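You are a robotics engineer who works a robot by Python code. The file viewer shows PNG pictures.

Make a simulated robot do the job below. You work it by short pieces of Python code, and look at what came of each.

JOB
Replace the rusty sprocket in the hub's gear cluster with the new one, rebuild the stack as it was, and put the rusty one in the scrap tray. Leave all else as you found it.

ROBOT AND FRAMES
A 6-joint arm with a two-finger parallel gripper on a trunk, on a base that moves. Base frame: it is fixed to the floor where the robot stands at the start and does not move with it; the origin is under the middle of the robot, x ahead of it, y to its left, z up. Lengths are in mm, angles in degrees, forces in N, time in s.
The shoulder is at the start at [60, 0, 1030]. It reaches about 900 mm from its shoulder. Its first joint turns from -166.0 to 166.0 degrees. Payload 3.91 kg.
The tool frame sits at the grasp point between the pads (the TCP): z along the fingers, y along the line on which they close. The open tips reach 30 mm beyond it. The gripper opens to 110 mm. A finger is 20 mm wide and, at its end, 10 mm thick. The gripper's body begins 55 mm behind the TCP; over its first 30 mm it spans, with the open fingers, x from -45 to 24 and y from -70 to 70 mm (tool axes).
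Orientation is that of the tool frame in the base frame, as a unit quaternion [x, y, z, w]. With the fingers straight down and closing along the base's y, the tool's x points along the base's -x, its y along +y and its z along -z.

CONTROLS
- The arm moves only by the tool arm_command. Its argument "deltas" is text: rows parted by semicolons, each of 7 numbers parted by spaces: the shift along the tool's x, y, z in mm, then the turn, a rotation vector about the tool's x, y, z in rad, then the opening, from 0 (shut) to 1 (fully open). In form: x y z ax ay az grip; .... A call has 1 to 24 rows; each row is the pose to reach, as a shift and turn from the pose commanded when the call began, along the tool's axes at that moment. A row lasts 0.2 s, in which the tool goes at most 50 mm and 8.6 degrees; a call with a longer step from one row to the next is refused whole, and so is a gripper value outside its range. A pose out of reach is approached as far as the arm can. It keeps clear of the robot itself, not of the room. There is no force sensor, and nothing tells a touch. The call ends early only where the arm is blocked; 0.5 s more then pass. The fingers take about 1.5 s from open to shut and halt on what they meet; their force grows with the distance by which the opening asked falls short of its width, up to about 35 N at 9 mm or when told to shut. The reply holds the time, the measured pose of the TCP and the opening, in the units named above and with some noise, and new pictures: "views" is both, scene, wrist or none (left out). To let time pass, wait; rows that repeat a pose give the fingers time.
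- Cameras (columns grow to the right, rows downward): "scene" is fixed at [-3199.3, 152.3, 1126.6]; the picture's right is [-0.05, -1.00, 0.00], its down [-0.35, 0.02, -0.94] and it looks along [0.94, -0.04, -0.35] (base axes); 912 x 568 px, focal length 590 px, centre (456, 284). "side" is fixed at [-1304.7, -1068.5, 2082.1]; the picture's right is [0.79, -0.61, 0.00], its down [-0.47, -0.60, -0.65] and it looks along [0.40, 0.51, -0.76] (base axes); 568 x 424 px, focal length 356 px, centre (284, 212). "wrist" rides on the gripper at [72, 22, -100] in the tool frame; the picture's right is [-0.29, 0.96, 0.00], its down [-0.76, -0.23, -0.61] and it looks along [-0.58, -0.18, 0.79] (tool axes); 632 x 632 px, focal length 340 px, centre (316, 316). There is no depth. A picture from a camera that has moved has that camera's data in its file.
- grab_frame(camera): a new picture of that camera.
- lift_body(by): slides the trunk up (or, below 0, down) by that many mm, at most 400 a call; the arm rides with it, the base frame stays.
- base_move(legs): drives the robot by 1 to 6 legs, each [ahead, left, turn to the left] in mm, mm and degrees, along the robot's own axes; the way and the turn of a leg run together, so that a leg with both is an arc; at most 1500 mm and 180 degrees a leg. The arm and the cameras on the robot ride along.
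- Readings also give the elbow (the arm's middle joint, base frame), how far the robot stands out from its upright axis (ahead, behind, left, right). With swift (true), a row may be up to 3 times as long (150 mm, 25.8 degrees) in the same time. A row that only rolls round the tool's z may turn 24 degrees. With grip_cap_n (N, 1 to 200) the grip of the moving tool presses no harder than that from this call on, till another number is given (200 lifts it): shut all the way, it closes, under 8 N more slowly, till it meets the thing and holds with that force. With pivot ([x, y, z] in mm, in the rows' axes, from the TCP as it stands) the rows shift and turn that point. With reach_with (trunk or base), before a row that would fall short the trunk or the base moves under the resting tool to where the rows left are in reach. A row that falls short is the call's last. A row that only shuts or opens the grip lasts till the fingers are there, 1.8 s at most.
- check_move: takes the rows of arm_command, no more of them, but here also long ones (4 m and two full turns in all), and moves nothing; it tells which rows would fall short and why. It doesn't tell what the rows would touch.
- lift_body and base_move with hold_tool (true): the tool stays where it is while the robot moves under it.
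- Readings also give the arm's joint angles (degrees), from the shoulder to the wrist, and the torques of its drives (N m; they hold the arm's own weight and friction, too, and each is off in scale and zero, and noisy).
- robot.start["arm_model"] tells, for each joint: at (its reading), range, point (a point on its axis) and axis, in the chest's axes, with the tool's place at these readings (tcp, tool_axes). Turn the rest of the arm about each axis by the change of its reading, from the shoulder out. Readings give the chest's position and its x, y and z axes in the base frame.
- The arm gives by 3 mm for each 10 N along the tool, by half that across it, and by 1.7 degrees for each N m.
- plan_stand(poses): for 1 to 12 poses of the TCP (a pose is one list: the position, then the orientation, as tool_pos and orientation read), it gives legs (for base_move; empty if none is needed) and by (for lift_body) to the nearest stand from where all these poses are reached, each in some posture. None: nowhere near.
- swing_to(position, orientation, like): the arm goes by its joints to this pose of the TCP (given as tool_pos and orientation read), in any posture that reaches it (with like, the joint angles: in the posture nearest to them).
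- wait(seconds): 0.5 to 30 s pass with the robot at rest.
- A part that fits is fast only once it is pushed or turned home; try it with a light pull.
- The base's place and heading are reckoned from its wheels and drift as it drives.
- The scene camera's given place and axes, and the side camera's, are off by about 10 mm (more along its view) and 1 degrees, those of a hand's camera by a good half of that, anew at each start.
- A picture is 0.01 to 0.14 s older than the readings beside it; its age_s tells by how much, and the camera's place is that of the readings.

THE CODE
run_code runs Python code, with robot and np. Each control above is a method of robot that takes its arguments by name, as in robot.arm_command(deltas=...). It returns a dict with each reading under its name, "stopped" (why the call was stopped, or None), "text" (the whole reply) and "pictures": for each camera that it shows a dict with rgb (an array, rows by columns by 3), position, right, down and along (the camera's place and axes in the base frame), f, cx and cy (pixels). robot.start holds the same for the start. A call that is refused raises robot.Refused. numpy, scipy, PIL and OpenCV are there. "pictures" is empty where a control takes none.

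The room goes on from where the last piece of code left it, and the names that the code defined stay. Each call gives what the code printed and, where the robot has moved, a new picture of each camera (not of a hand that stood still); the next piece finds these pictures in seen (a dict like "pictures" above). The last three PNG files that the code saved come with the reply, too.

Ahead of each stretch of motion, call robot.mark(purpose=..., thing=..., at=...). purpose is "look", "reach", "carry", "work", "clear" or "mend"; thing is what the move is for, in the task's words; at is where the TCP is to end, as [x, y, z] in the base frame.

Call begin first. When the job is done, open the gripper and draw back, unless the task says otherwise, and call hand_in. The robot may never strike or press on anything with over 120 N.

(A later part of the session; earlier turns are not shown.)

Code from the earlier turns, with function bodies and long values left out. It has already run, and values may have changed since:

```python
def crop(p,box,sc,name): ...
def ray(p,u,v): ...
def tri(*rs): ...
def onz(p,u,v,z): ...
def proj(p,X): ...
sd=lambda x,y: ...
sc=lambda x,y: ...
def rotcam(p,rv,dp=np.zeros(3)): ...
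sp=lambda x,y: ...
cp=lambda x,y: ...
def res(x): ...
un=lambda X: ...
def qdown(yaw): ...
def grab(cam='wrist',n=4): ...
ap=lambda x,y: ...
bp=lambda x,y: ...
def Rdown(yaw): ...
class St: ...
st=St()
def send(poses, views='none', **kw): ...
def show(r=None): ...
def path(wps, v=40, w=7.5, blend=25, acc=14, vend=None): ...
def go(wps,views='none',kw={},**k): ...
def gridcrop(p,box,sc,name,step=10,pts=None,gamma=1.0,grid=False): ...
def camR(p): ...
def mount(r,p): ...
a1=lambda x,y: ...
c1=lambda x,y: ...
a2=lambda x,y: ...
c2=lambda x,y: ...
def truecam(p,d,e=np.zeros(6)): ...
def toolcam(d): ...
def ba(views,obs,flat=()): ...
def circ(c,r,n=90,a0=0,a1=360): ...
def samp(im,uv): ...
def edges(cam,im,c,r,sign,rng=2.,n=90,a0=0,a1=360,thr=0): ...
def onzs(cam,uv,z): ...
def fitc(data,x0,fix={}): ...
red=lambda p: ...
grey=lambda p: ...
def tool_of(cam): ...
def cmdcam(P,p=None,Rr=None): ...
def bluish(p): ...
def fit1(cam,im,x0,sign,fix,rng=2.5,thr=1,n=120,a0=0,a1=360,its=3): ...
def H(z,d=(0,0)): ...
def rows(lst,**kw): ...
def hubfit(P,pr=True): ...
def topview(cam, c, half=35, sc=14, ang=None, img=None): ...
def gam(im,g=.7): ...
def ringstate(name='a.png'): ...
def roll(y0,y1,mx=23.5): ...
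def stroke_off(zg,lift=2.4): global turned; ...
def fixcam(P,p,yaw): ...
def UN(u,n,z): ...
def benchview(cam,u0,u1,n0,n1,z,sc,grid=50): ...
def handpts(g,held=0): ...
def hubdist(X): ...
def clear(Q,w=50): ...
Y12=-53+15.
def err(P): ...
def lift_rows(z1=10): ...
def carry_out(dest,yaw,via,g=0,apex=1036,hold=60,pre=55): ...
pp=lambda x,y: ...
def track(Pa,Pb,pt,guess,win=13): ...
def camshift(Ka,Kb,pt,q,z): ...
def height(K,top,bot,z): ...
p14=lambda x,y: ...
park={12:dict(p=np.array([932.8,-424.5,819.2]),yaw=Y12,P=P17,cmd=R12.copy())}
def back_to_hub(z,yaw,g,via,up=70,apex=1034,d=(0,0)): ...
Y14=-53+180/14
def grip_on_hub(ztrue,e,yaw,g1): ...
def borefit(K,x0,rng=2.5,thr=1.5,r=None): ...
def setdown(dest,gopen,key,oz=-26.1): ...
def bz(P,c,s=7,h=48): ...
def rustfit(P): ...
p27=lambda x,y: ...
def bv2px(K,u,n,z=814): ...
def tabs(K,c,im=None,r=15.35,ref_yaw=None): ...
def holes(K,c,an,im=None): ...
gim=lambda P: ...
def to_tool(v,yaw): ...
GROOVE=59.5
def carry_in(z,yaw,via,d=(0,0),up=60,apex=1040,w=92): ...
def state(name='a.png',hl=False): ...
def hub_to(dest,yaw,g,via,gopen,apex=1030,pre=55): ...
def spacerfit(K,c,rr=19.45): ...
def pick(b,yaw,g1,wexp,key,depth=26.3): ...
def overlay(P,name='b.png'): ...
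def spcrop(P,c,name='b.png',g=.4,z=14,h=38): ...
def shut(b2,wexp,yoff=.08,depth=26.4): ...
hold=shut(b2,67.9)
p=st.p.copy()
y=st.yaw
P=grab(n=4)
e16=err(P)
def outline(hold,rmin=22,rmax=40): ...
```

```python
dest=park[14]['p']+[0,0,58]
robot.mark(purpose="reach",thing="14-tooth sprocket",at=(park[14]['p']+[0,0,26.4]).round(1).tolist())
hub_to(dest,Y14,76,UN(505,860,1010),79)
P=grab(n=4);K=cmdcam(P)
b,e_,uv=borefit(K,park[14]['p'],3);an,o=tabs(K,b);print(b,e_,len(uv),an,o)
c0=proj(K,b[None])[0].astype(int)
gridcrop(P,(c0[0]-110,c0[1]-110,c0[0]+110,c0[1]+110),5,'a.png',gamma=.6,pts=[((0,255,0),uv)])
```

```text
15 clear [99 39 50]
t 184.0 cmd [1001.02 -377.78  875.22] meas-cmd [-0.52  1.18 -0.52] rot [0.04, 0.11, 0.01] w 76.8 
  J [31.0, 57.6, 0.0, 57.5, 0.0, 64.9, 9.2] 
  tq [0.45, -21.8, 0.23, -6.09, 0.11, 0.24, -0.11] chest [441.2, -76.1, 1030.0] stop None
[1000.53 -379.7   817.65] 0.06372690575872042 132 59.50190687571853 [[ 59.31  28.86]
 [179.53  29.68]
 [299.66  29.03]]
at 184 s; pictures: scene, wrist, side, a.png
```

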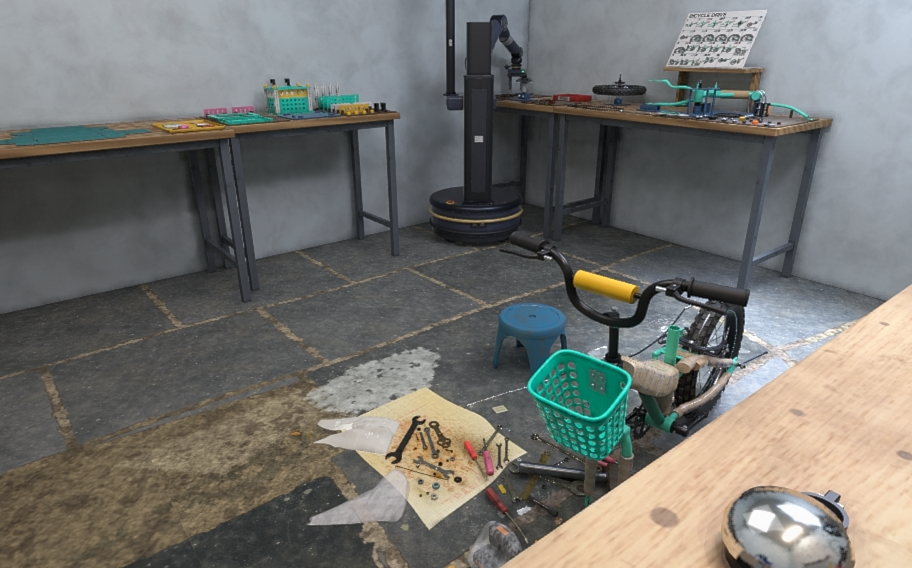

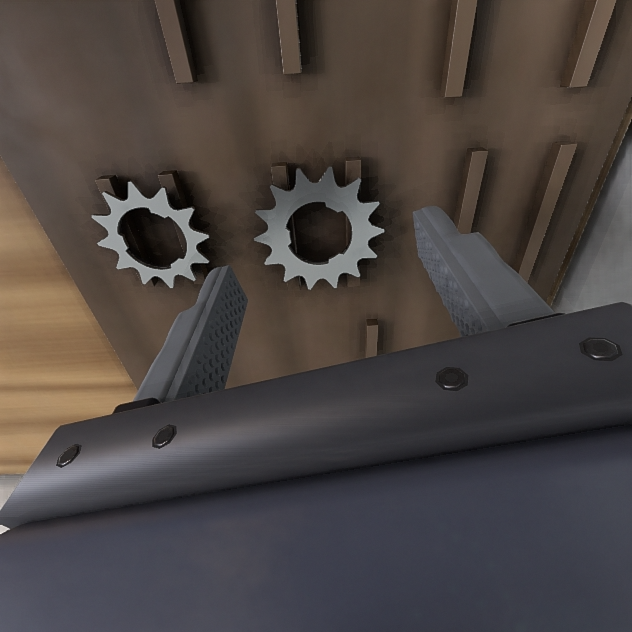

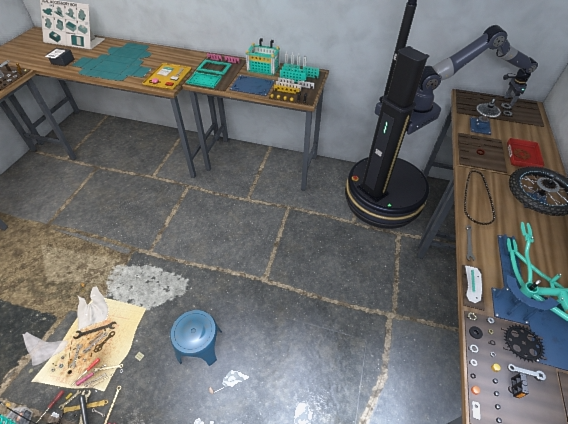

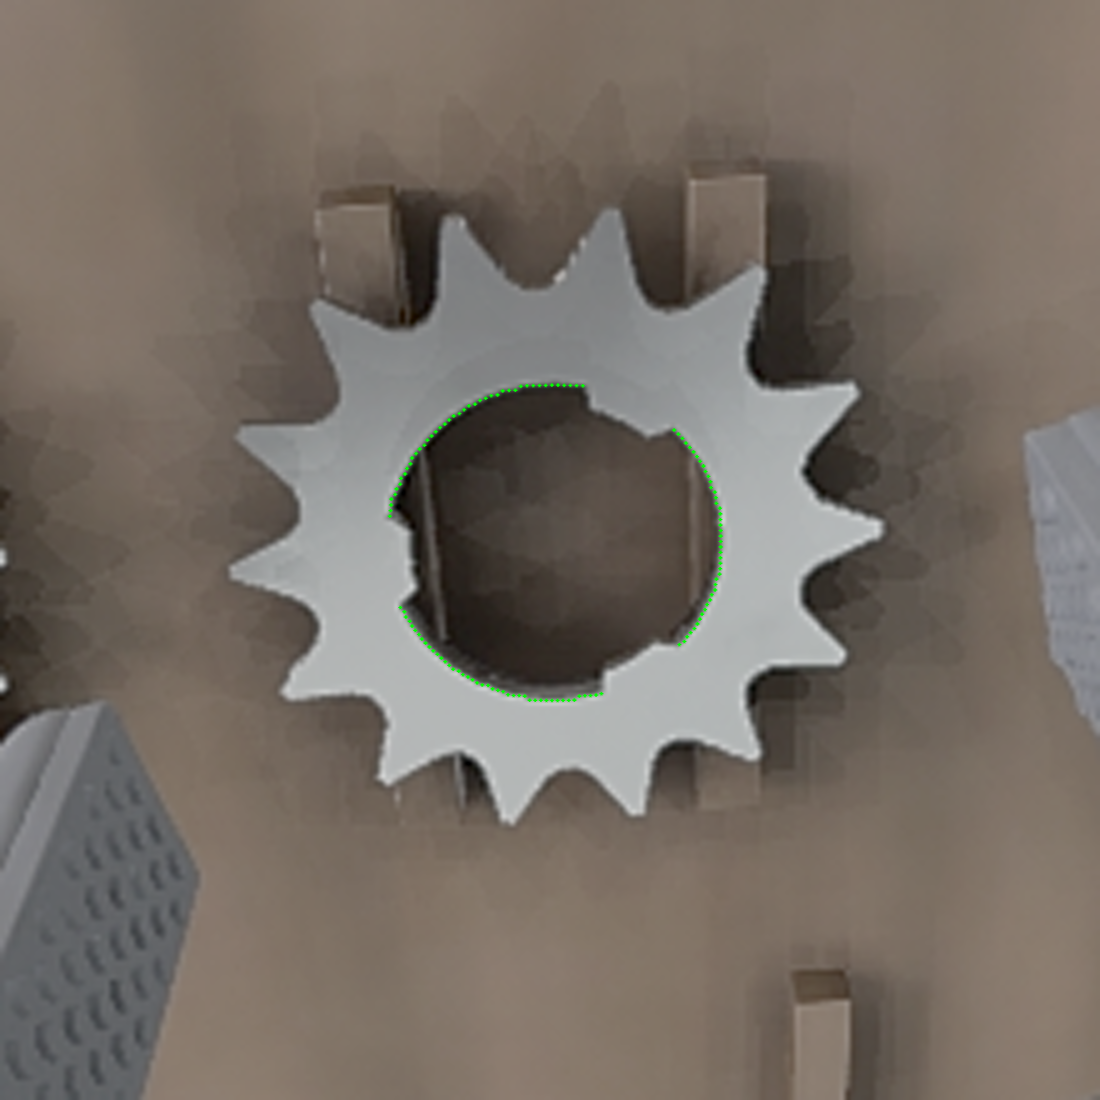

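```python
def descend(b,y,g):
    G=np.r_[b[:2],b[2]+26.5];p0=st.p.copy()
    rows([(np.r_[G[:2],p0[2]-9],y,g+5),(np.r_[G[:2],G[2]+7],y,g+2),(G,y,g)])
    P=grab(n=4);K=cmdcam(P)
    b2,e_,uv=borefit(K,b,3);an,o=tabs(K,b2);print(b2,to_tool(b2-st.p,st.yaw),e_,len(uv),an)
    assert e_<.12 and np.linalg.norm(b2-b)<2
    return b2
b2=descend(b,Y14,68)
hold=shut(b2,59.7,depth=26.6)
```

```text
t 185.4 cmd [1000.53 -379.7   844.15] meas-cmd [-0.73  2.1   0.65] rot [0.01, 0.36, 0.05] w 67.9 
  J [31.3, 60.4, 0.0, 58.0, -0.1, 61.8, 9.0] 
  tq [0.24, -21.51, 0.29, -6.07, 0.08, 0.23, -0.06] chest [441.2, -76.1, 1030.0] stop None
[1001.85 -379.64  817.07] [-0.96  0.89 27.08] 0.048137369271644914 134 59.59337162355907
t 186.6 cmd [1001.06 -379.08  843.67] meas-cmd [0.14 1.98 0.33] rot [0.15, 0.07, 0.01] w 59.9 
  J [31.2, 60.4, 0.0, 58.0, 0.1, 61.6, 8.9] 
  tq [0.23, -22.37, 0.18, -5.48, 0.12, 0.12, -0.07] chest [441.2, -76.1, 1030.0] stop None
in hand [-0.8   0.08 26.37] 0.05 moved [-0.12  0.11  0.23] an 59.69325082871817 w 59.9
at 187 s; pictures: scene, wrist, side, a.png
```

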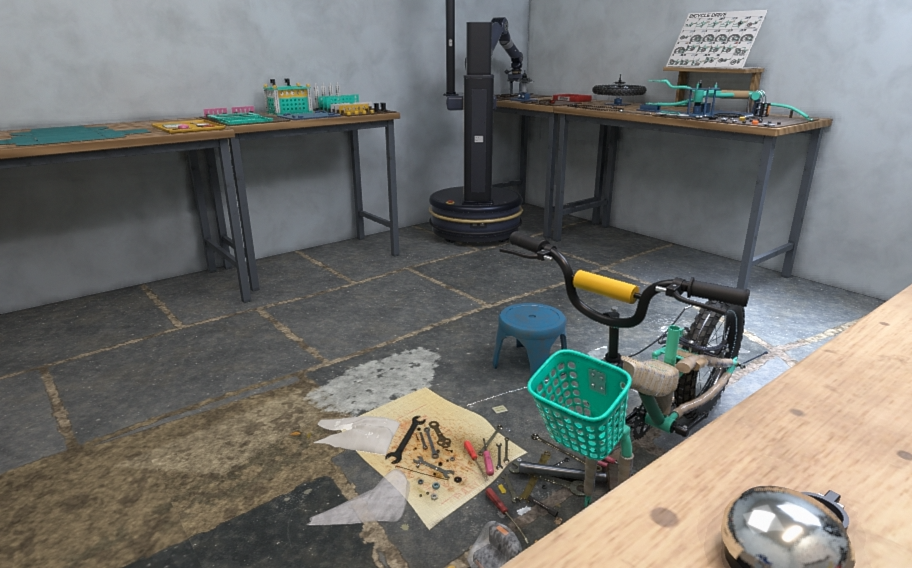

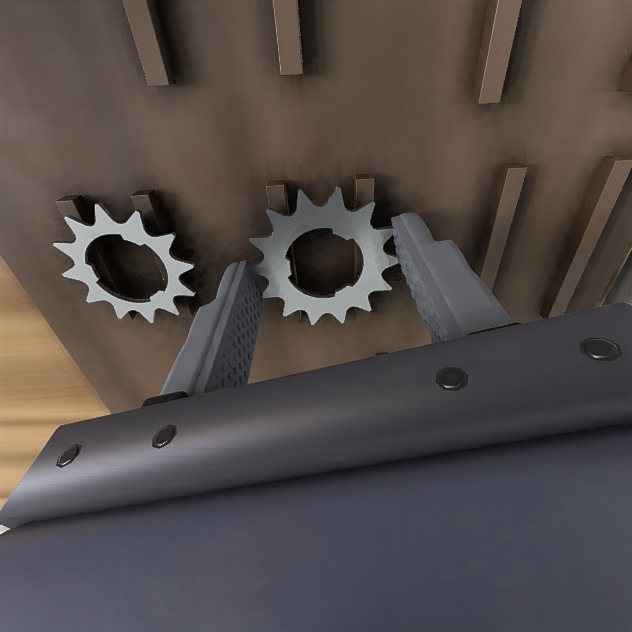

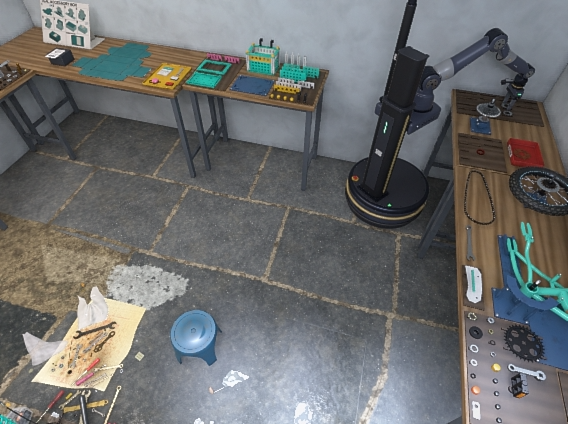

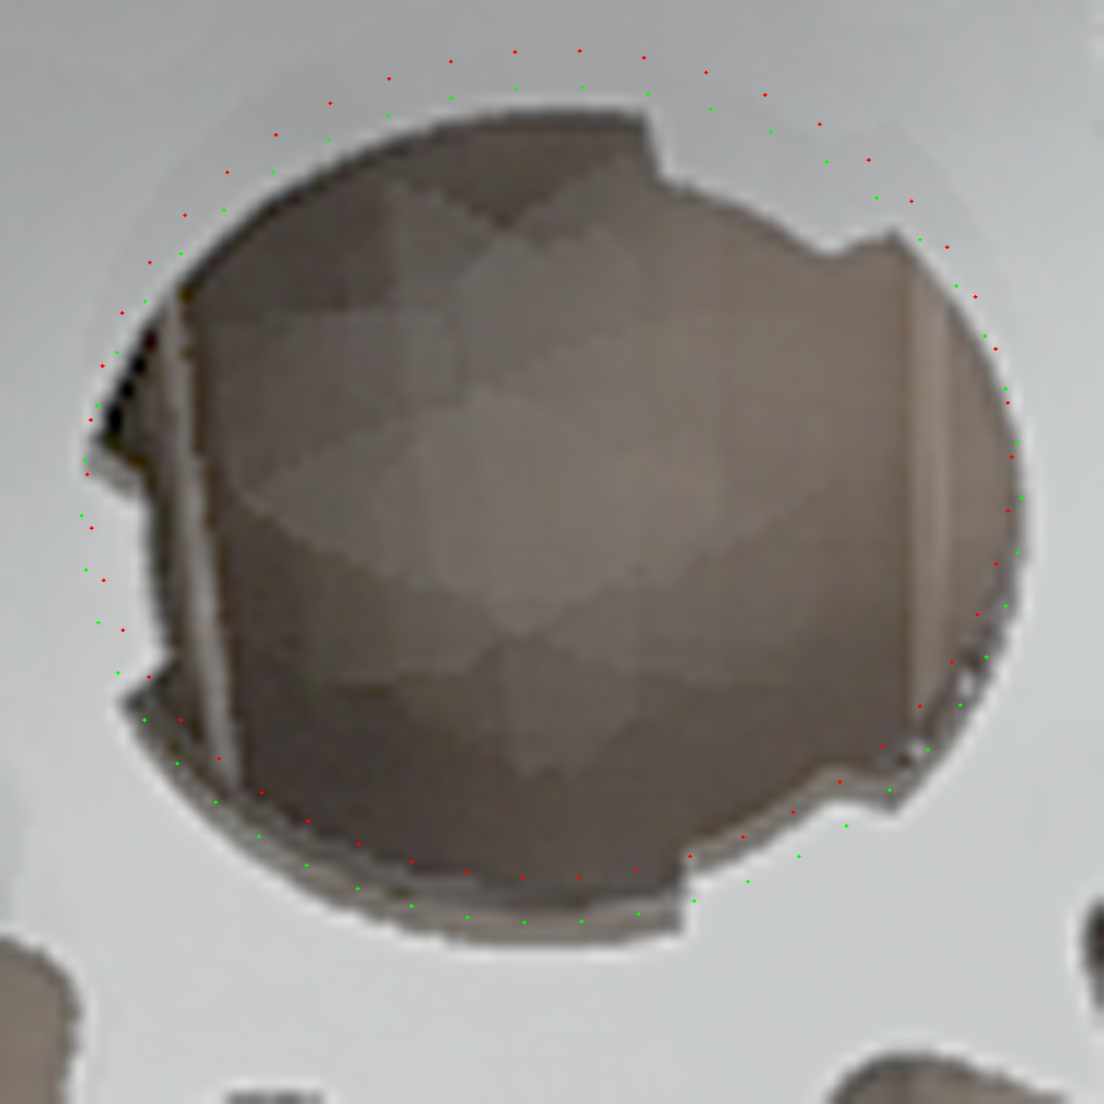

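```python
robot.mark(purpose="carry",thing="14-tooth sprocket with its spacer",at=H(967.5).round(1).tolist())
E0=np.array([1.6,-1.0])
YI=GROOVE-hold['an'];d=E0-Rdown(YI).apply(hold['o'])[:2];print(YI,d)
carry_in(988.2,YI,UN(505,860,1010),d=d,up=60,w=76)
r=state();P=r[0]
spcrop(P,st.p+st.R.apply(hold['o']),'b.png',h=46,z=12,g=.6)
```

```text
-40.3361079715753 [ 0.94 -0.54]
17 clear [100  31  50]
[[  57.02    2.01 1032.35]
 [  23.12    0.47 1036.97]
 [   0.94   -0.54 1026.73]
 [   0.94   -0.54 1005.32]
 [   0.94   -0.54  992.48]
 [   0.94   -0.54  988.2 ]]
t 191.0 cmd [ 701.44 -392.04  988.2 ] meas-cmd [-1.74  0.04  0.7 ] rot [0.15, 0.07, 0.2] w 59.9 
  J [58.0, 19.7, 0.0, 99.3, 0.1, 61.1, -17.8] 
  tq [0.16, -11.0, 0.08, -5.93, 0.04, 0.15, -0.04] chest [441.3, -76.7, 1030.5] stop None
disc [ 702.84 -391.6   913.99   63.19] 0.08 95
part minus hub [-0.74 -0.9 ] top z 963.14 e [ 2.34 -0.1  -1.31]
at 191 s; pictures: scene, wrist, side, a.png, b.png
```

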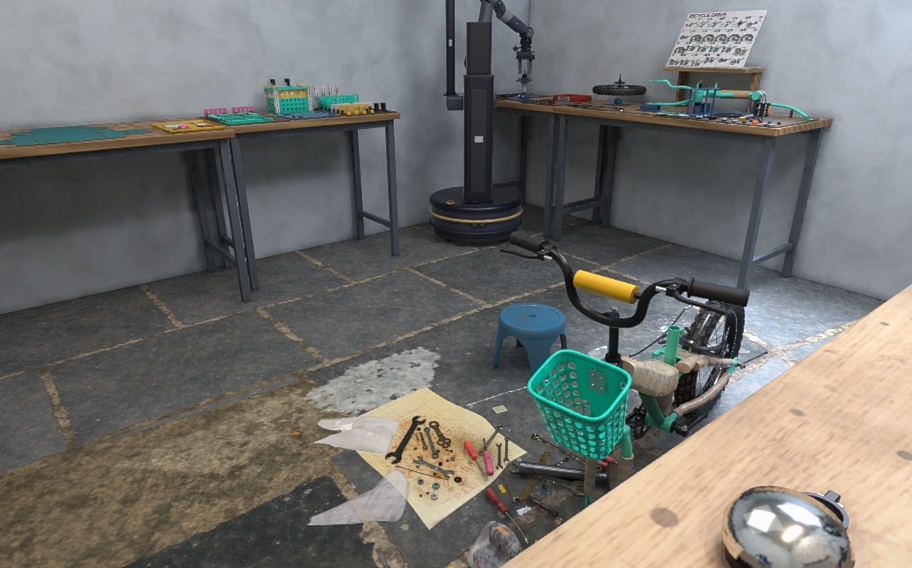

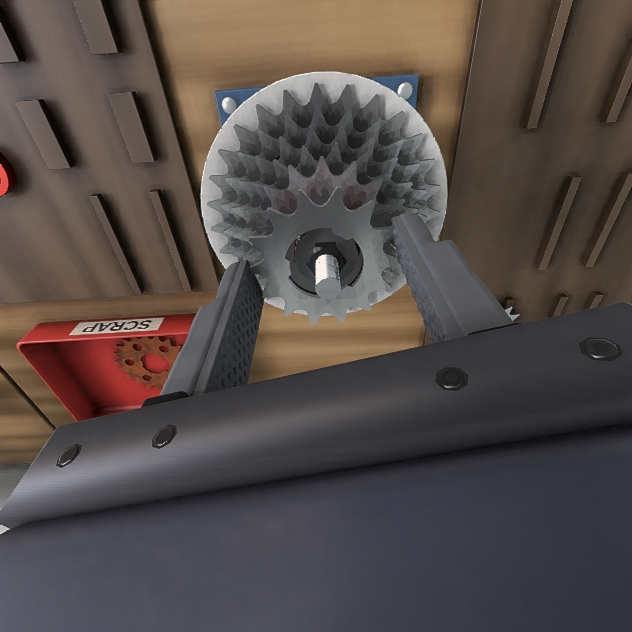

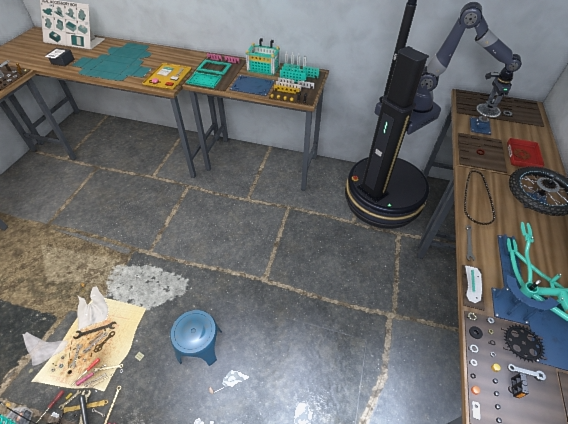

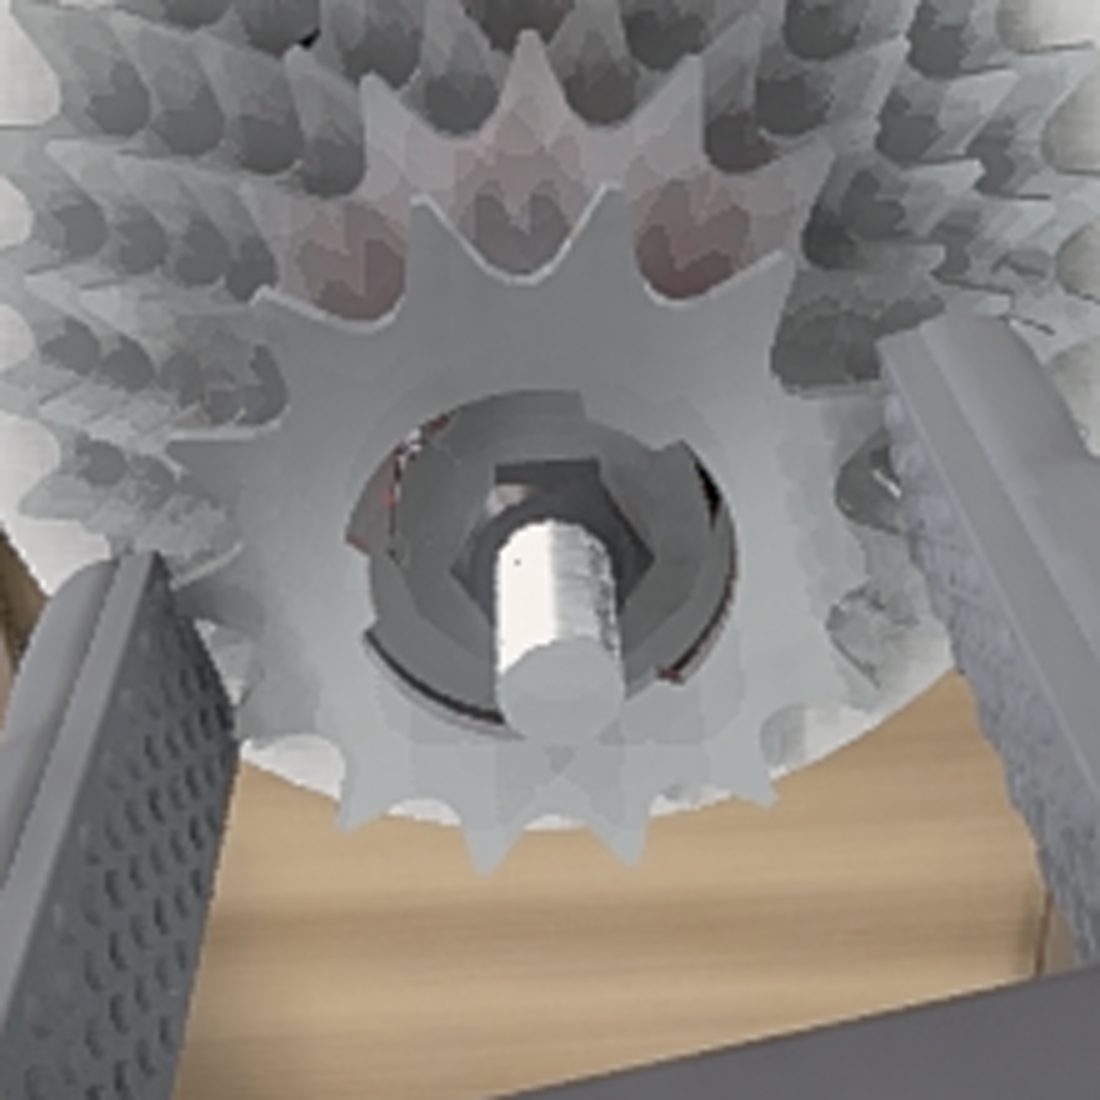

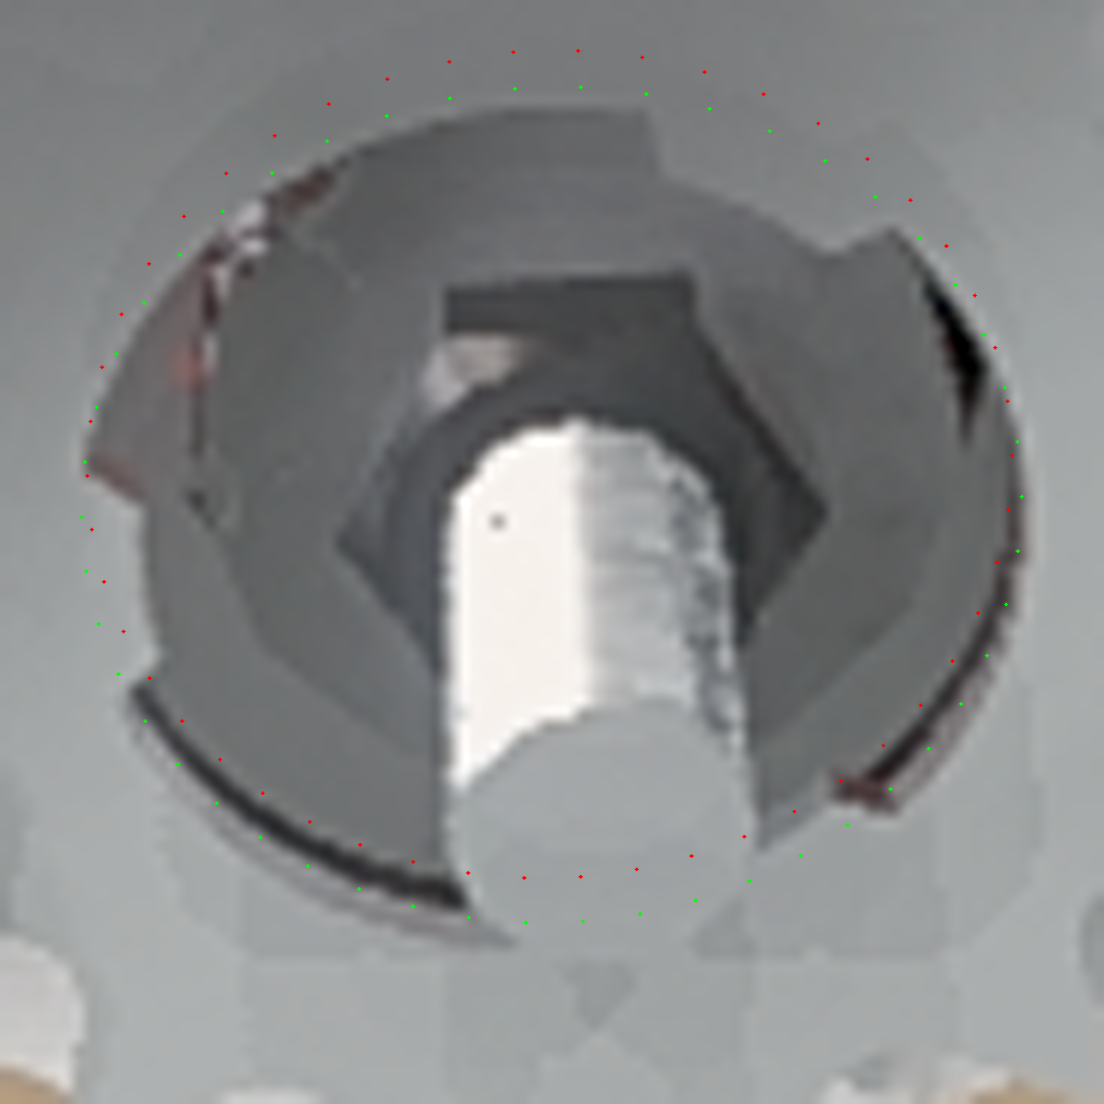

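```python
p=st.p.copy();y=st.yaw
rows([(p+[.5,.7,-2],y,0),(p+[.55,.8,-6],y,0),(p+[.55,.8,-9.6],y,0)])
r=state()
```

```text
t 191.9 cmd [ 701.99 -391.24  978.6 ] meas-cmd [-1.29 -0.46 -0.4 ] rot [0.15, 0.07, 0.2] w 59.9 
  J [57.7, 20.7, 0.0, 100.1, 0.1, 59.3, -17.6] 
  tq [0.34, -11.65, 0.13, -5.61, 0.11, 0.14, -0.08] chest [441.3, -76.8, 1030.5] stop None
disc [ 701.67 -391.4   914.56   63.19] 0.09 103
part minus hub [ 0.98 -0.3 ] top z 952.97 e [ 1.17  0.1  -0.74]
at 192 s; pictures: scene, wrist, side, a.png
```

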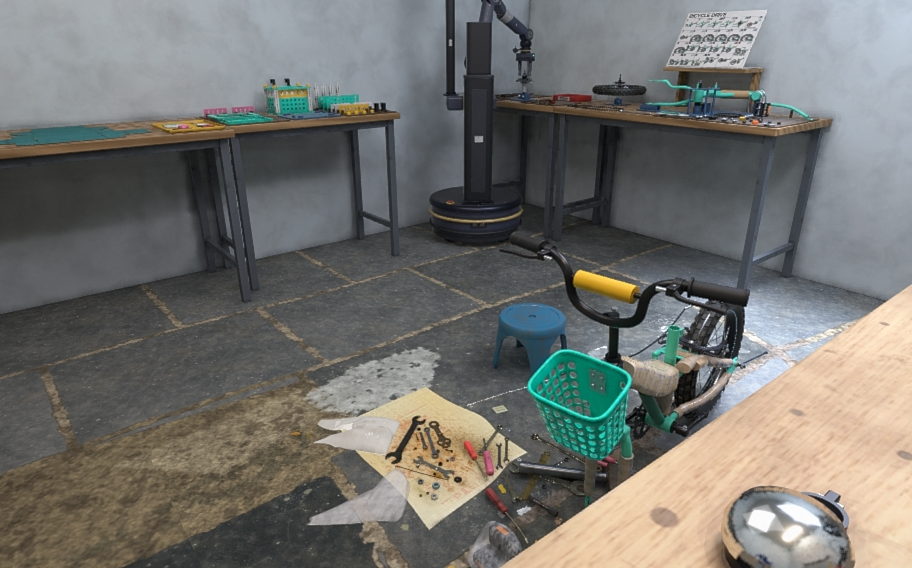

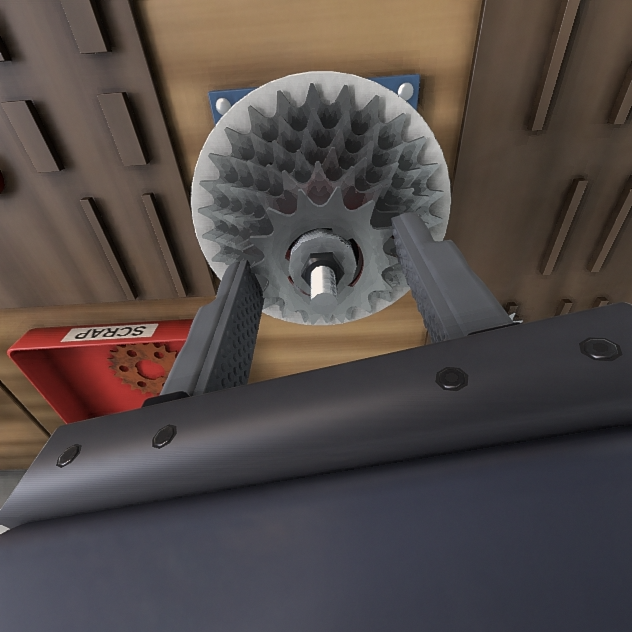

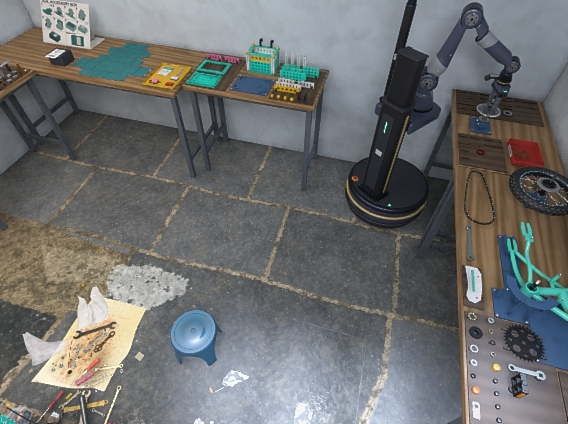

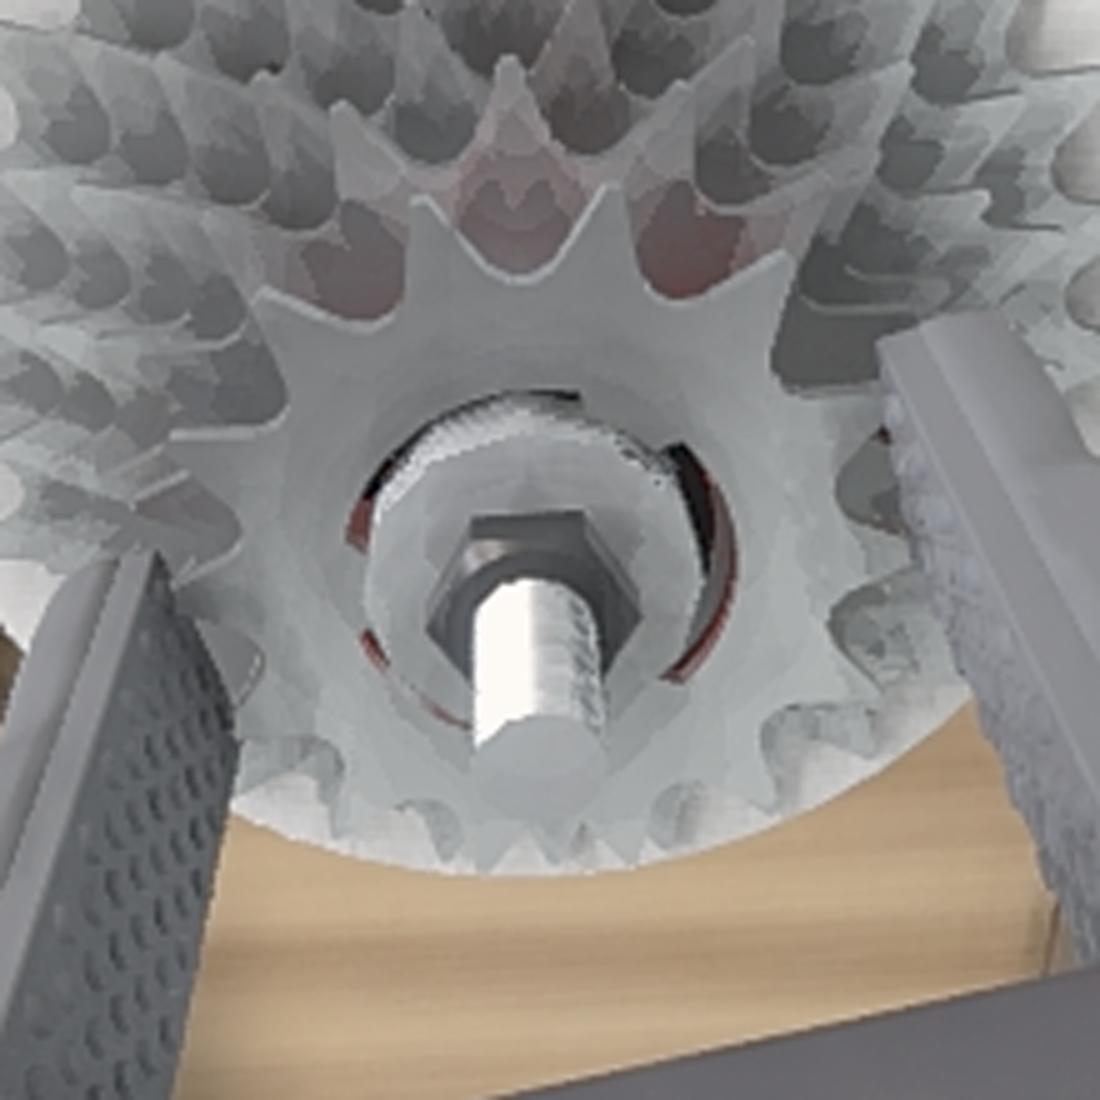

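```python
p=st.p.copy();y=st.yaw
rows([(p+[-.7,.2,-.6],y,0),(p+[-.75,.2,-2.4],y,0),(p+[-.75,.2,-5],y,0),(p+[-.75,.2,-7.6],y,0)])
r=state()
```

```text
t 193.2 cmd [ 701.24 -391.04  971.  ] meas-cmd [-0.04 -0.06  0.1 ] rot [0.15, 0.07, 0.2] w 59.9 
  J [57.7, 21.3, 0.0, 100.9, 0.0, 57.9, -17.6] 
  tq [0.5, -10.88, 0.18, -5.83, 0.2, 0.14, -0.12] chest [441.3, -76.7, 1030.5] stop None
disc [ 701.72 -392.03  914.43   63.19] 0.07 101
part minus hub [0.18 0.53] top z 945.50 e [ 1.22 -0.53 -0.87]
at 193 s; pictures: scene, wrist, side, a.png
```

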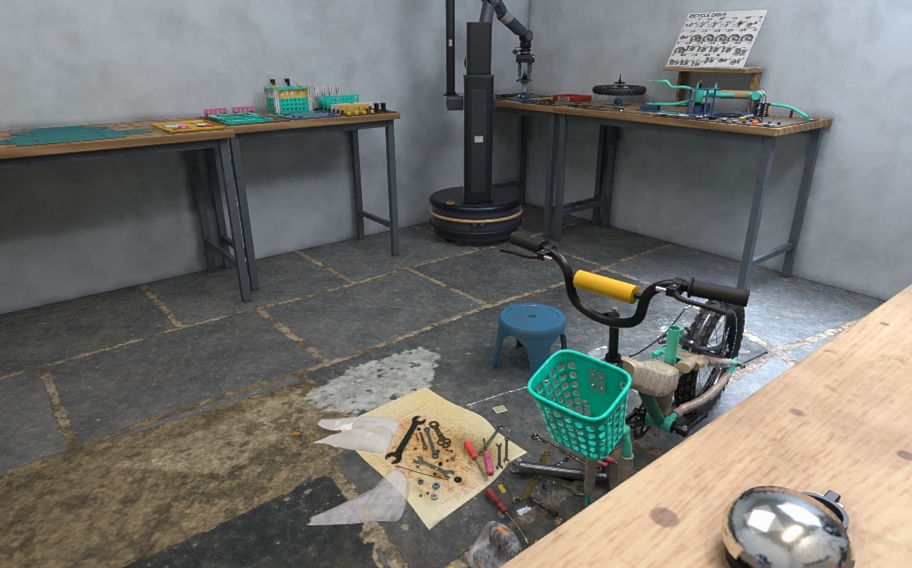

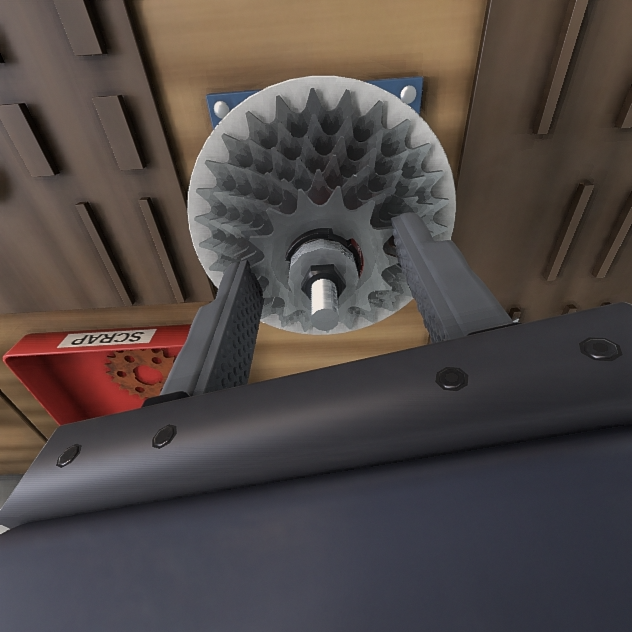

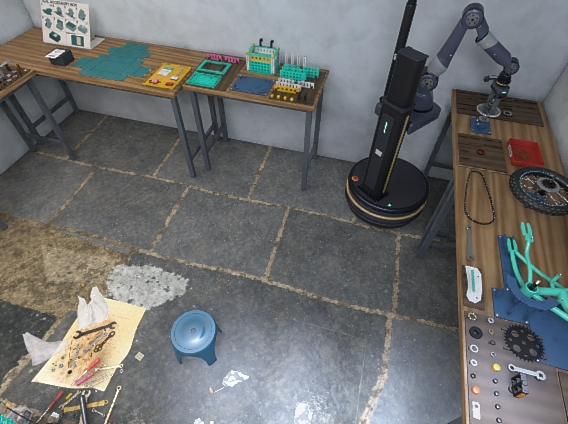

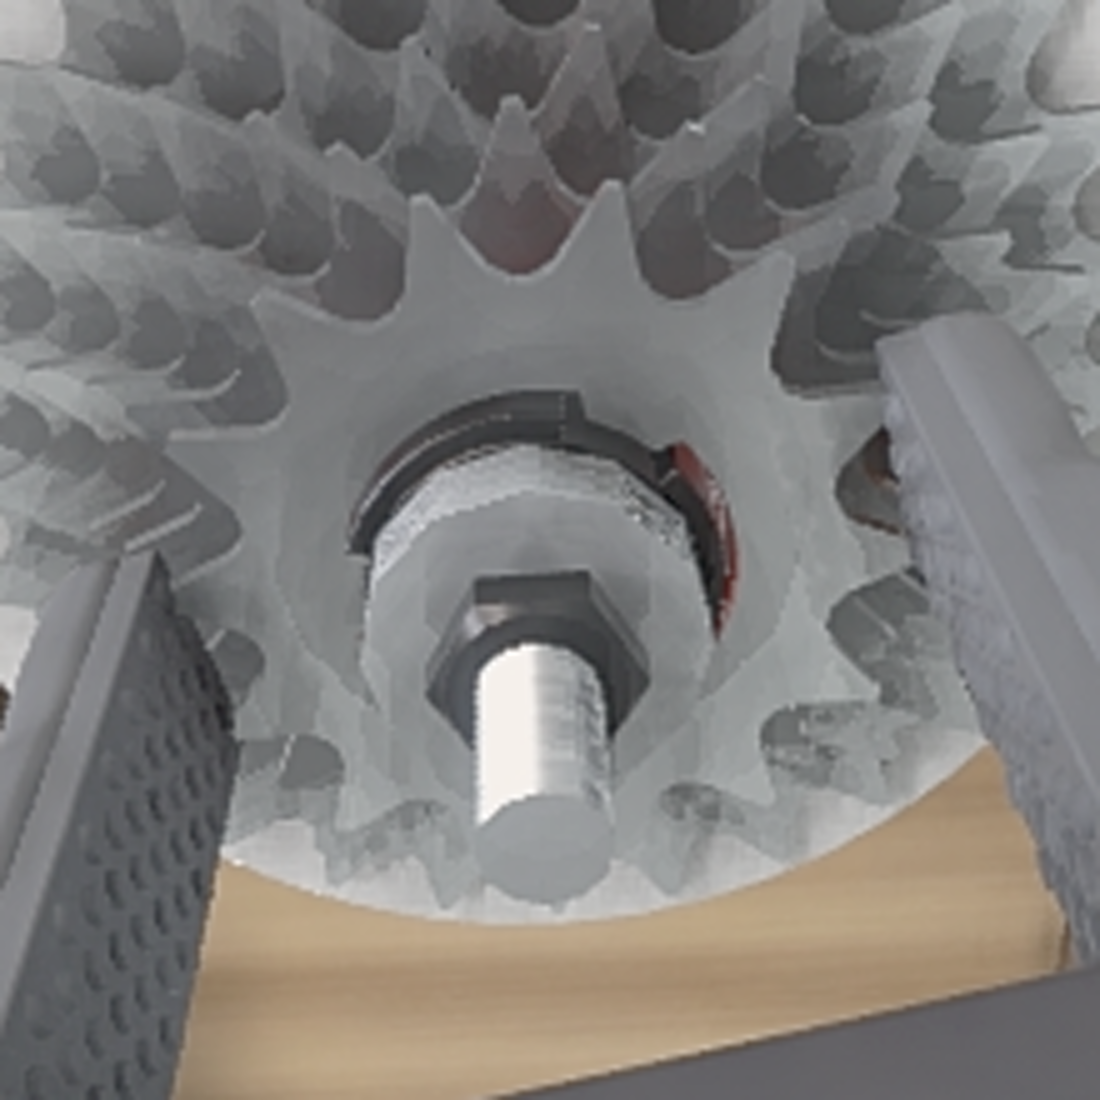

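```python
p=st.p.copy();y=st.yaw
rows([(p+[-.1,-.3,-1.8],y,0),(p+[-.1,-.35,-3.3],y,0)])
r=state()
assert r[3]<943
robot.mark(purpose="clear",thing="14-tooth sprocket",at=st.p.round(1).tolist())
rows([(st.p.copy(),st.yaw,71)])
P=grab(n=4);gridcrop(P,(216,150,436,370),5,'b.png',gamma=.6);P14=P;K14=cmdcam(P);e14=err(P);hold14=hold
```

```text
t 194.1 cmd [ 701.14 -391.39  967.7 ] meas-cmd [-2.04  0.39 -0.5 ] rot [0.15, 0.07, 0.2] w 59.9 
  J [57.9, 21.7, 0.0, 101.0, 0.1, 57.4, -17.8] 
  tq [0.64, -12.02, -0.02, -5.2, 0.19, 0.1, -0.11] chest [441.3, -76.7, 1030.5] stop None
disc [ 702.12 -391.52  914.37   63.19] 0.08 100
part minus hub [-0.32 -0.33] top z 942.26 e [ 1.62 -0.02 -0.93]
t 194.6 cmd [ 701.14 -391.39  967.7 ] meas-cmd [-1.74 -0.01 -0.9 ] rot [0.15, 0.07, 0.2] w 70.5 
  J [57.9, 21.8, 0.0, 101.0, 0.1, 57.3, -17.8] 
  tq [0.16, -11.4, 0.02, -5.36, 0.06, 0.19, -0.04] chest [441.3, -76.7, 1030.5] stop None
disc [ 701.88 -391.11  914.74   63.19] 0.07 101
at 195 s; pictures: scene, wrist, side, a.png, b.png
```

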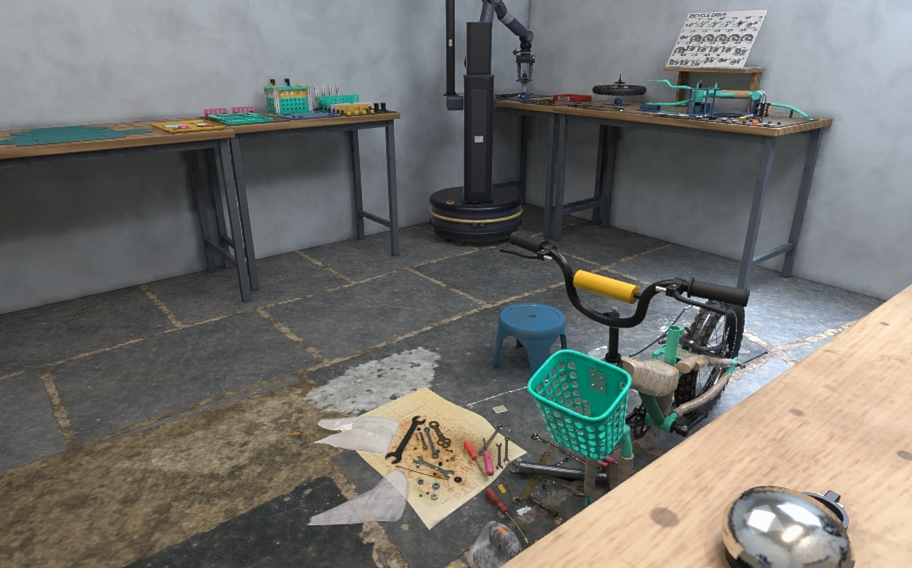

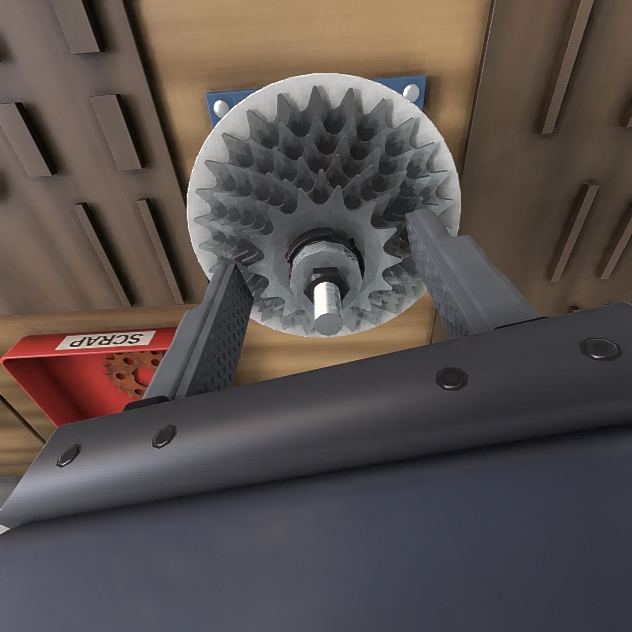

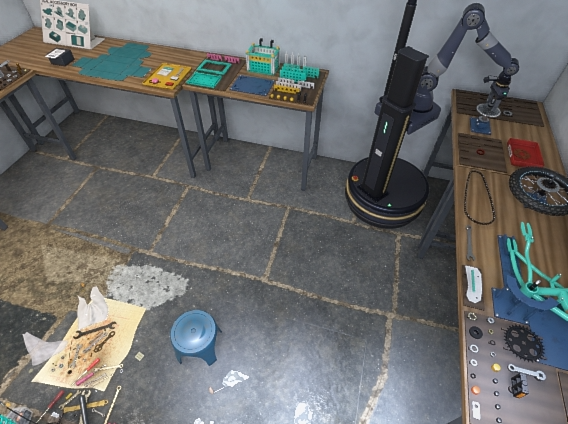

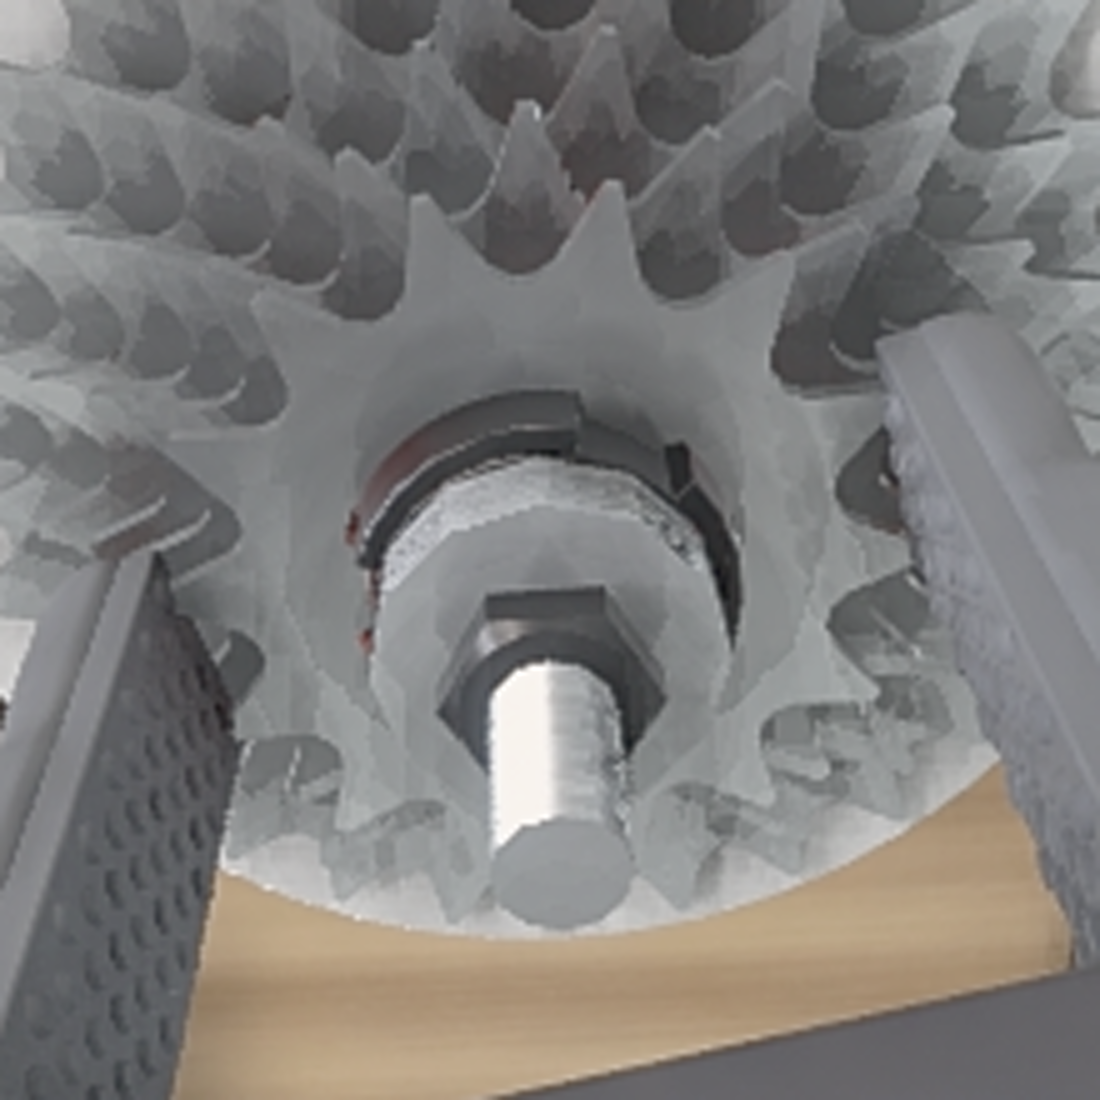

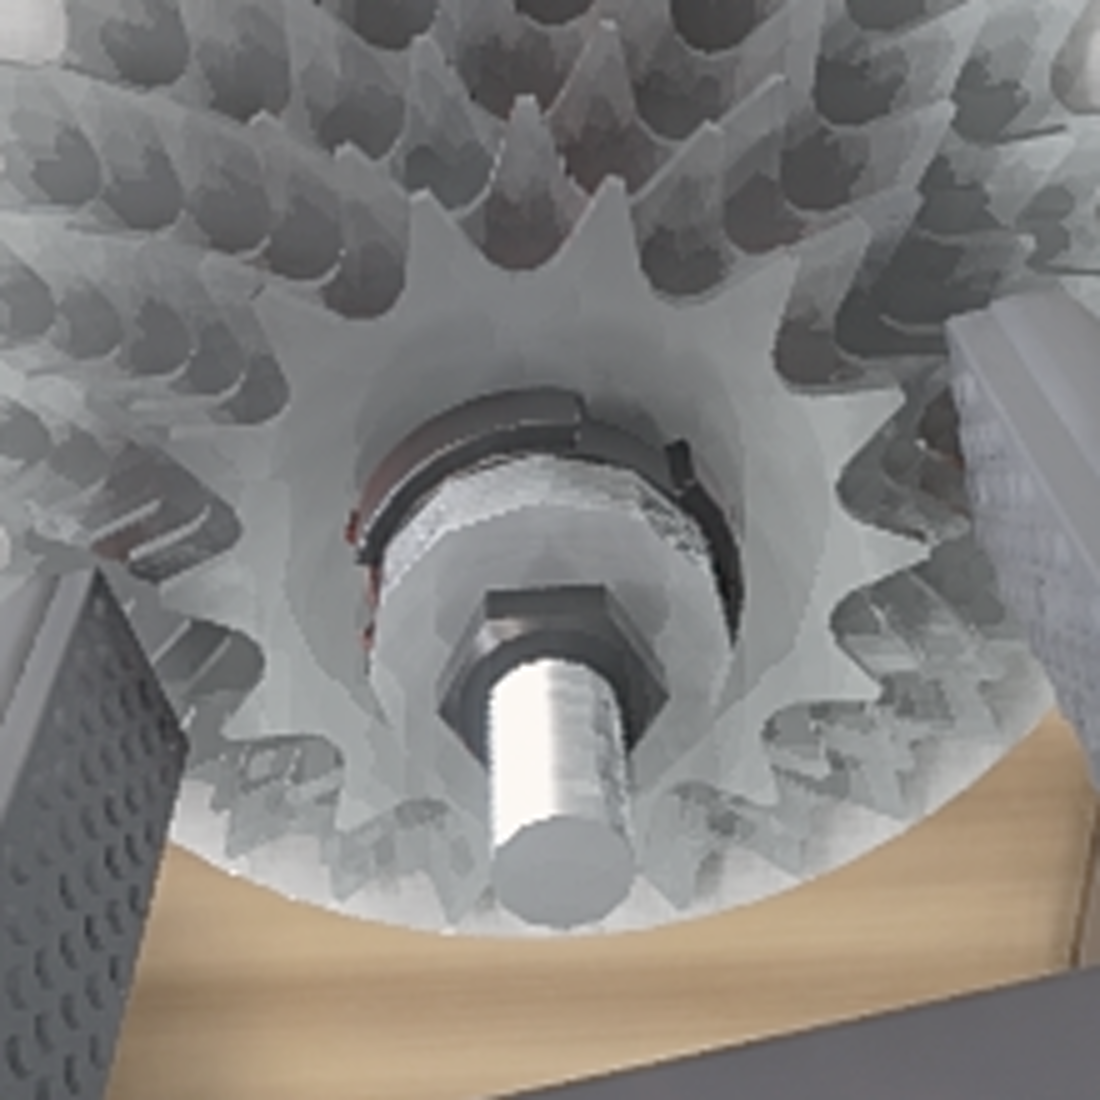

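```python
dest=park[12]['p']+[0,-1.5,58]
robot.mark(purpose="reach",thing="12-tooth sprocket",at=(park[12]['p']+[0,0,26.4]).round(1).tolist())
hub_to(dest,Y12,68,UN(440,852,1015),71)
P=grab(n=4);K=cmdcam(P)
b,e_,uv=borefit(K,park[12]['p']+[0,-1.5,0],3);an,o=tabs(K,b);print(b,e_,len(uv),an,o)
c0=proj(K,b[None])[0].astype(int)
gridcrop(P,(c0[0]-110,c0[1]-110,c0[0]+110,c0[1]+110),5,'a.png',gamma=.6,pts=[((0,255,0),uv)])
```

```text
13 clear [ 90  53 132]
t 197.9 cmd [ 933.46 -426.74  875.5 ] meas-cmd [ 0.14  1.44 -1.  ] rot [0.04, 0.11, 0.3] w 69.0 
  J [39.0, 53.9, 0.0, 65.1, -0.1, 60.9, -1.2] 
  tq [0.16, -21.09, 0.29, -5.49, 0.11, 0.21, -0.05] chest [441.4, -78.0, 1030.3] stop None
[ 932.48 -425.15  818.72] 0.054237892592279735 132 59.76719747967354 [[ 60.    29.09]
 [179.8   29.25]
 [299.5   28.72]]
at 198 s; pictures: scene, wrist, side, a.png
```

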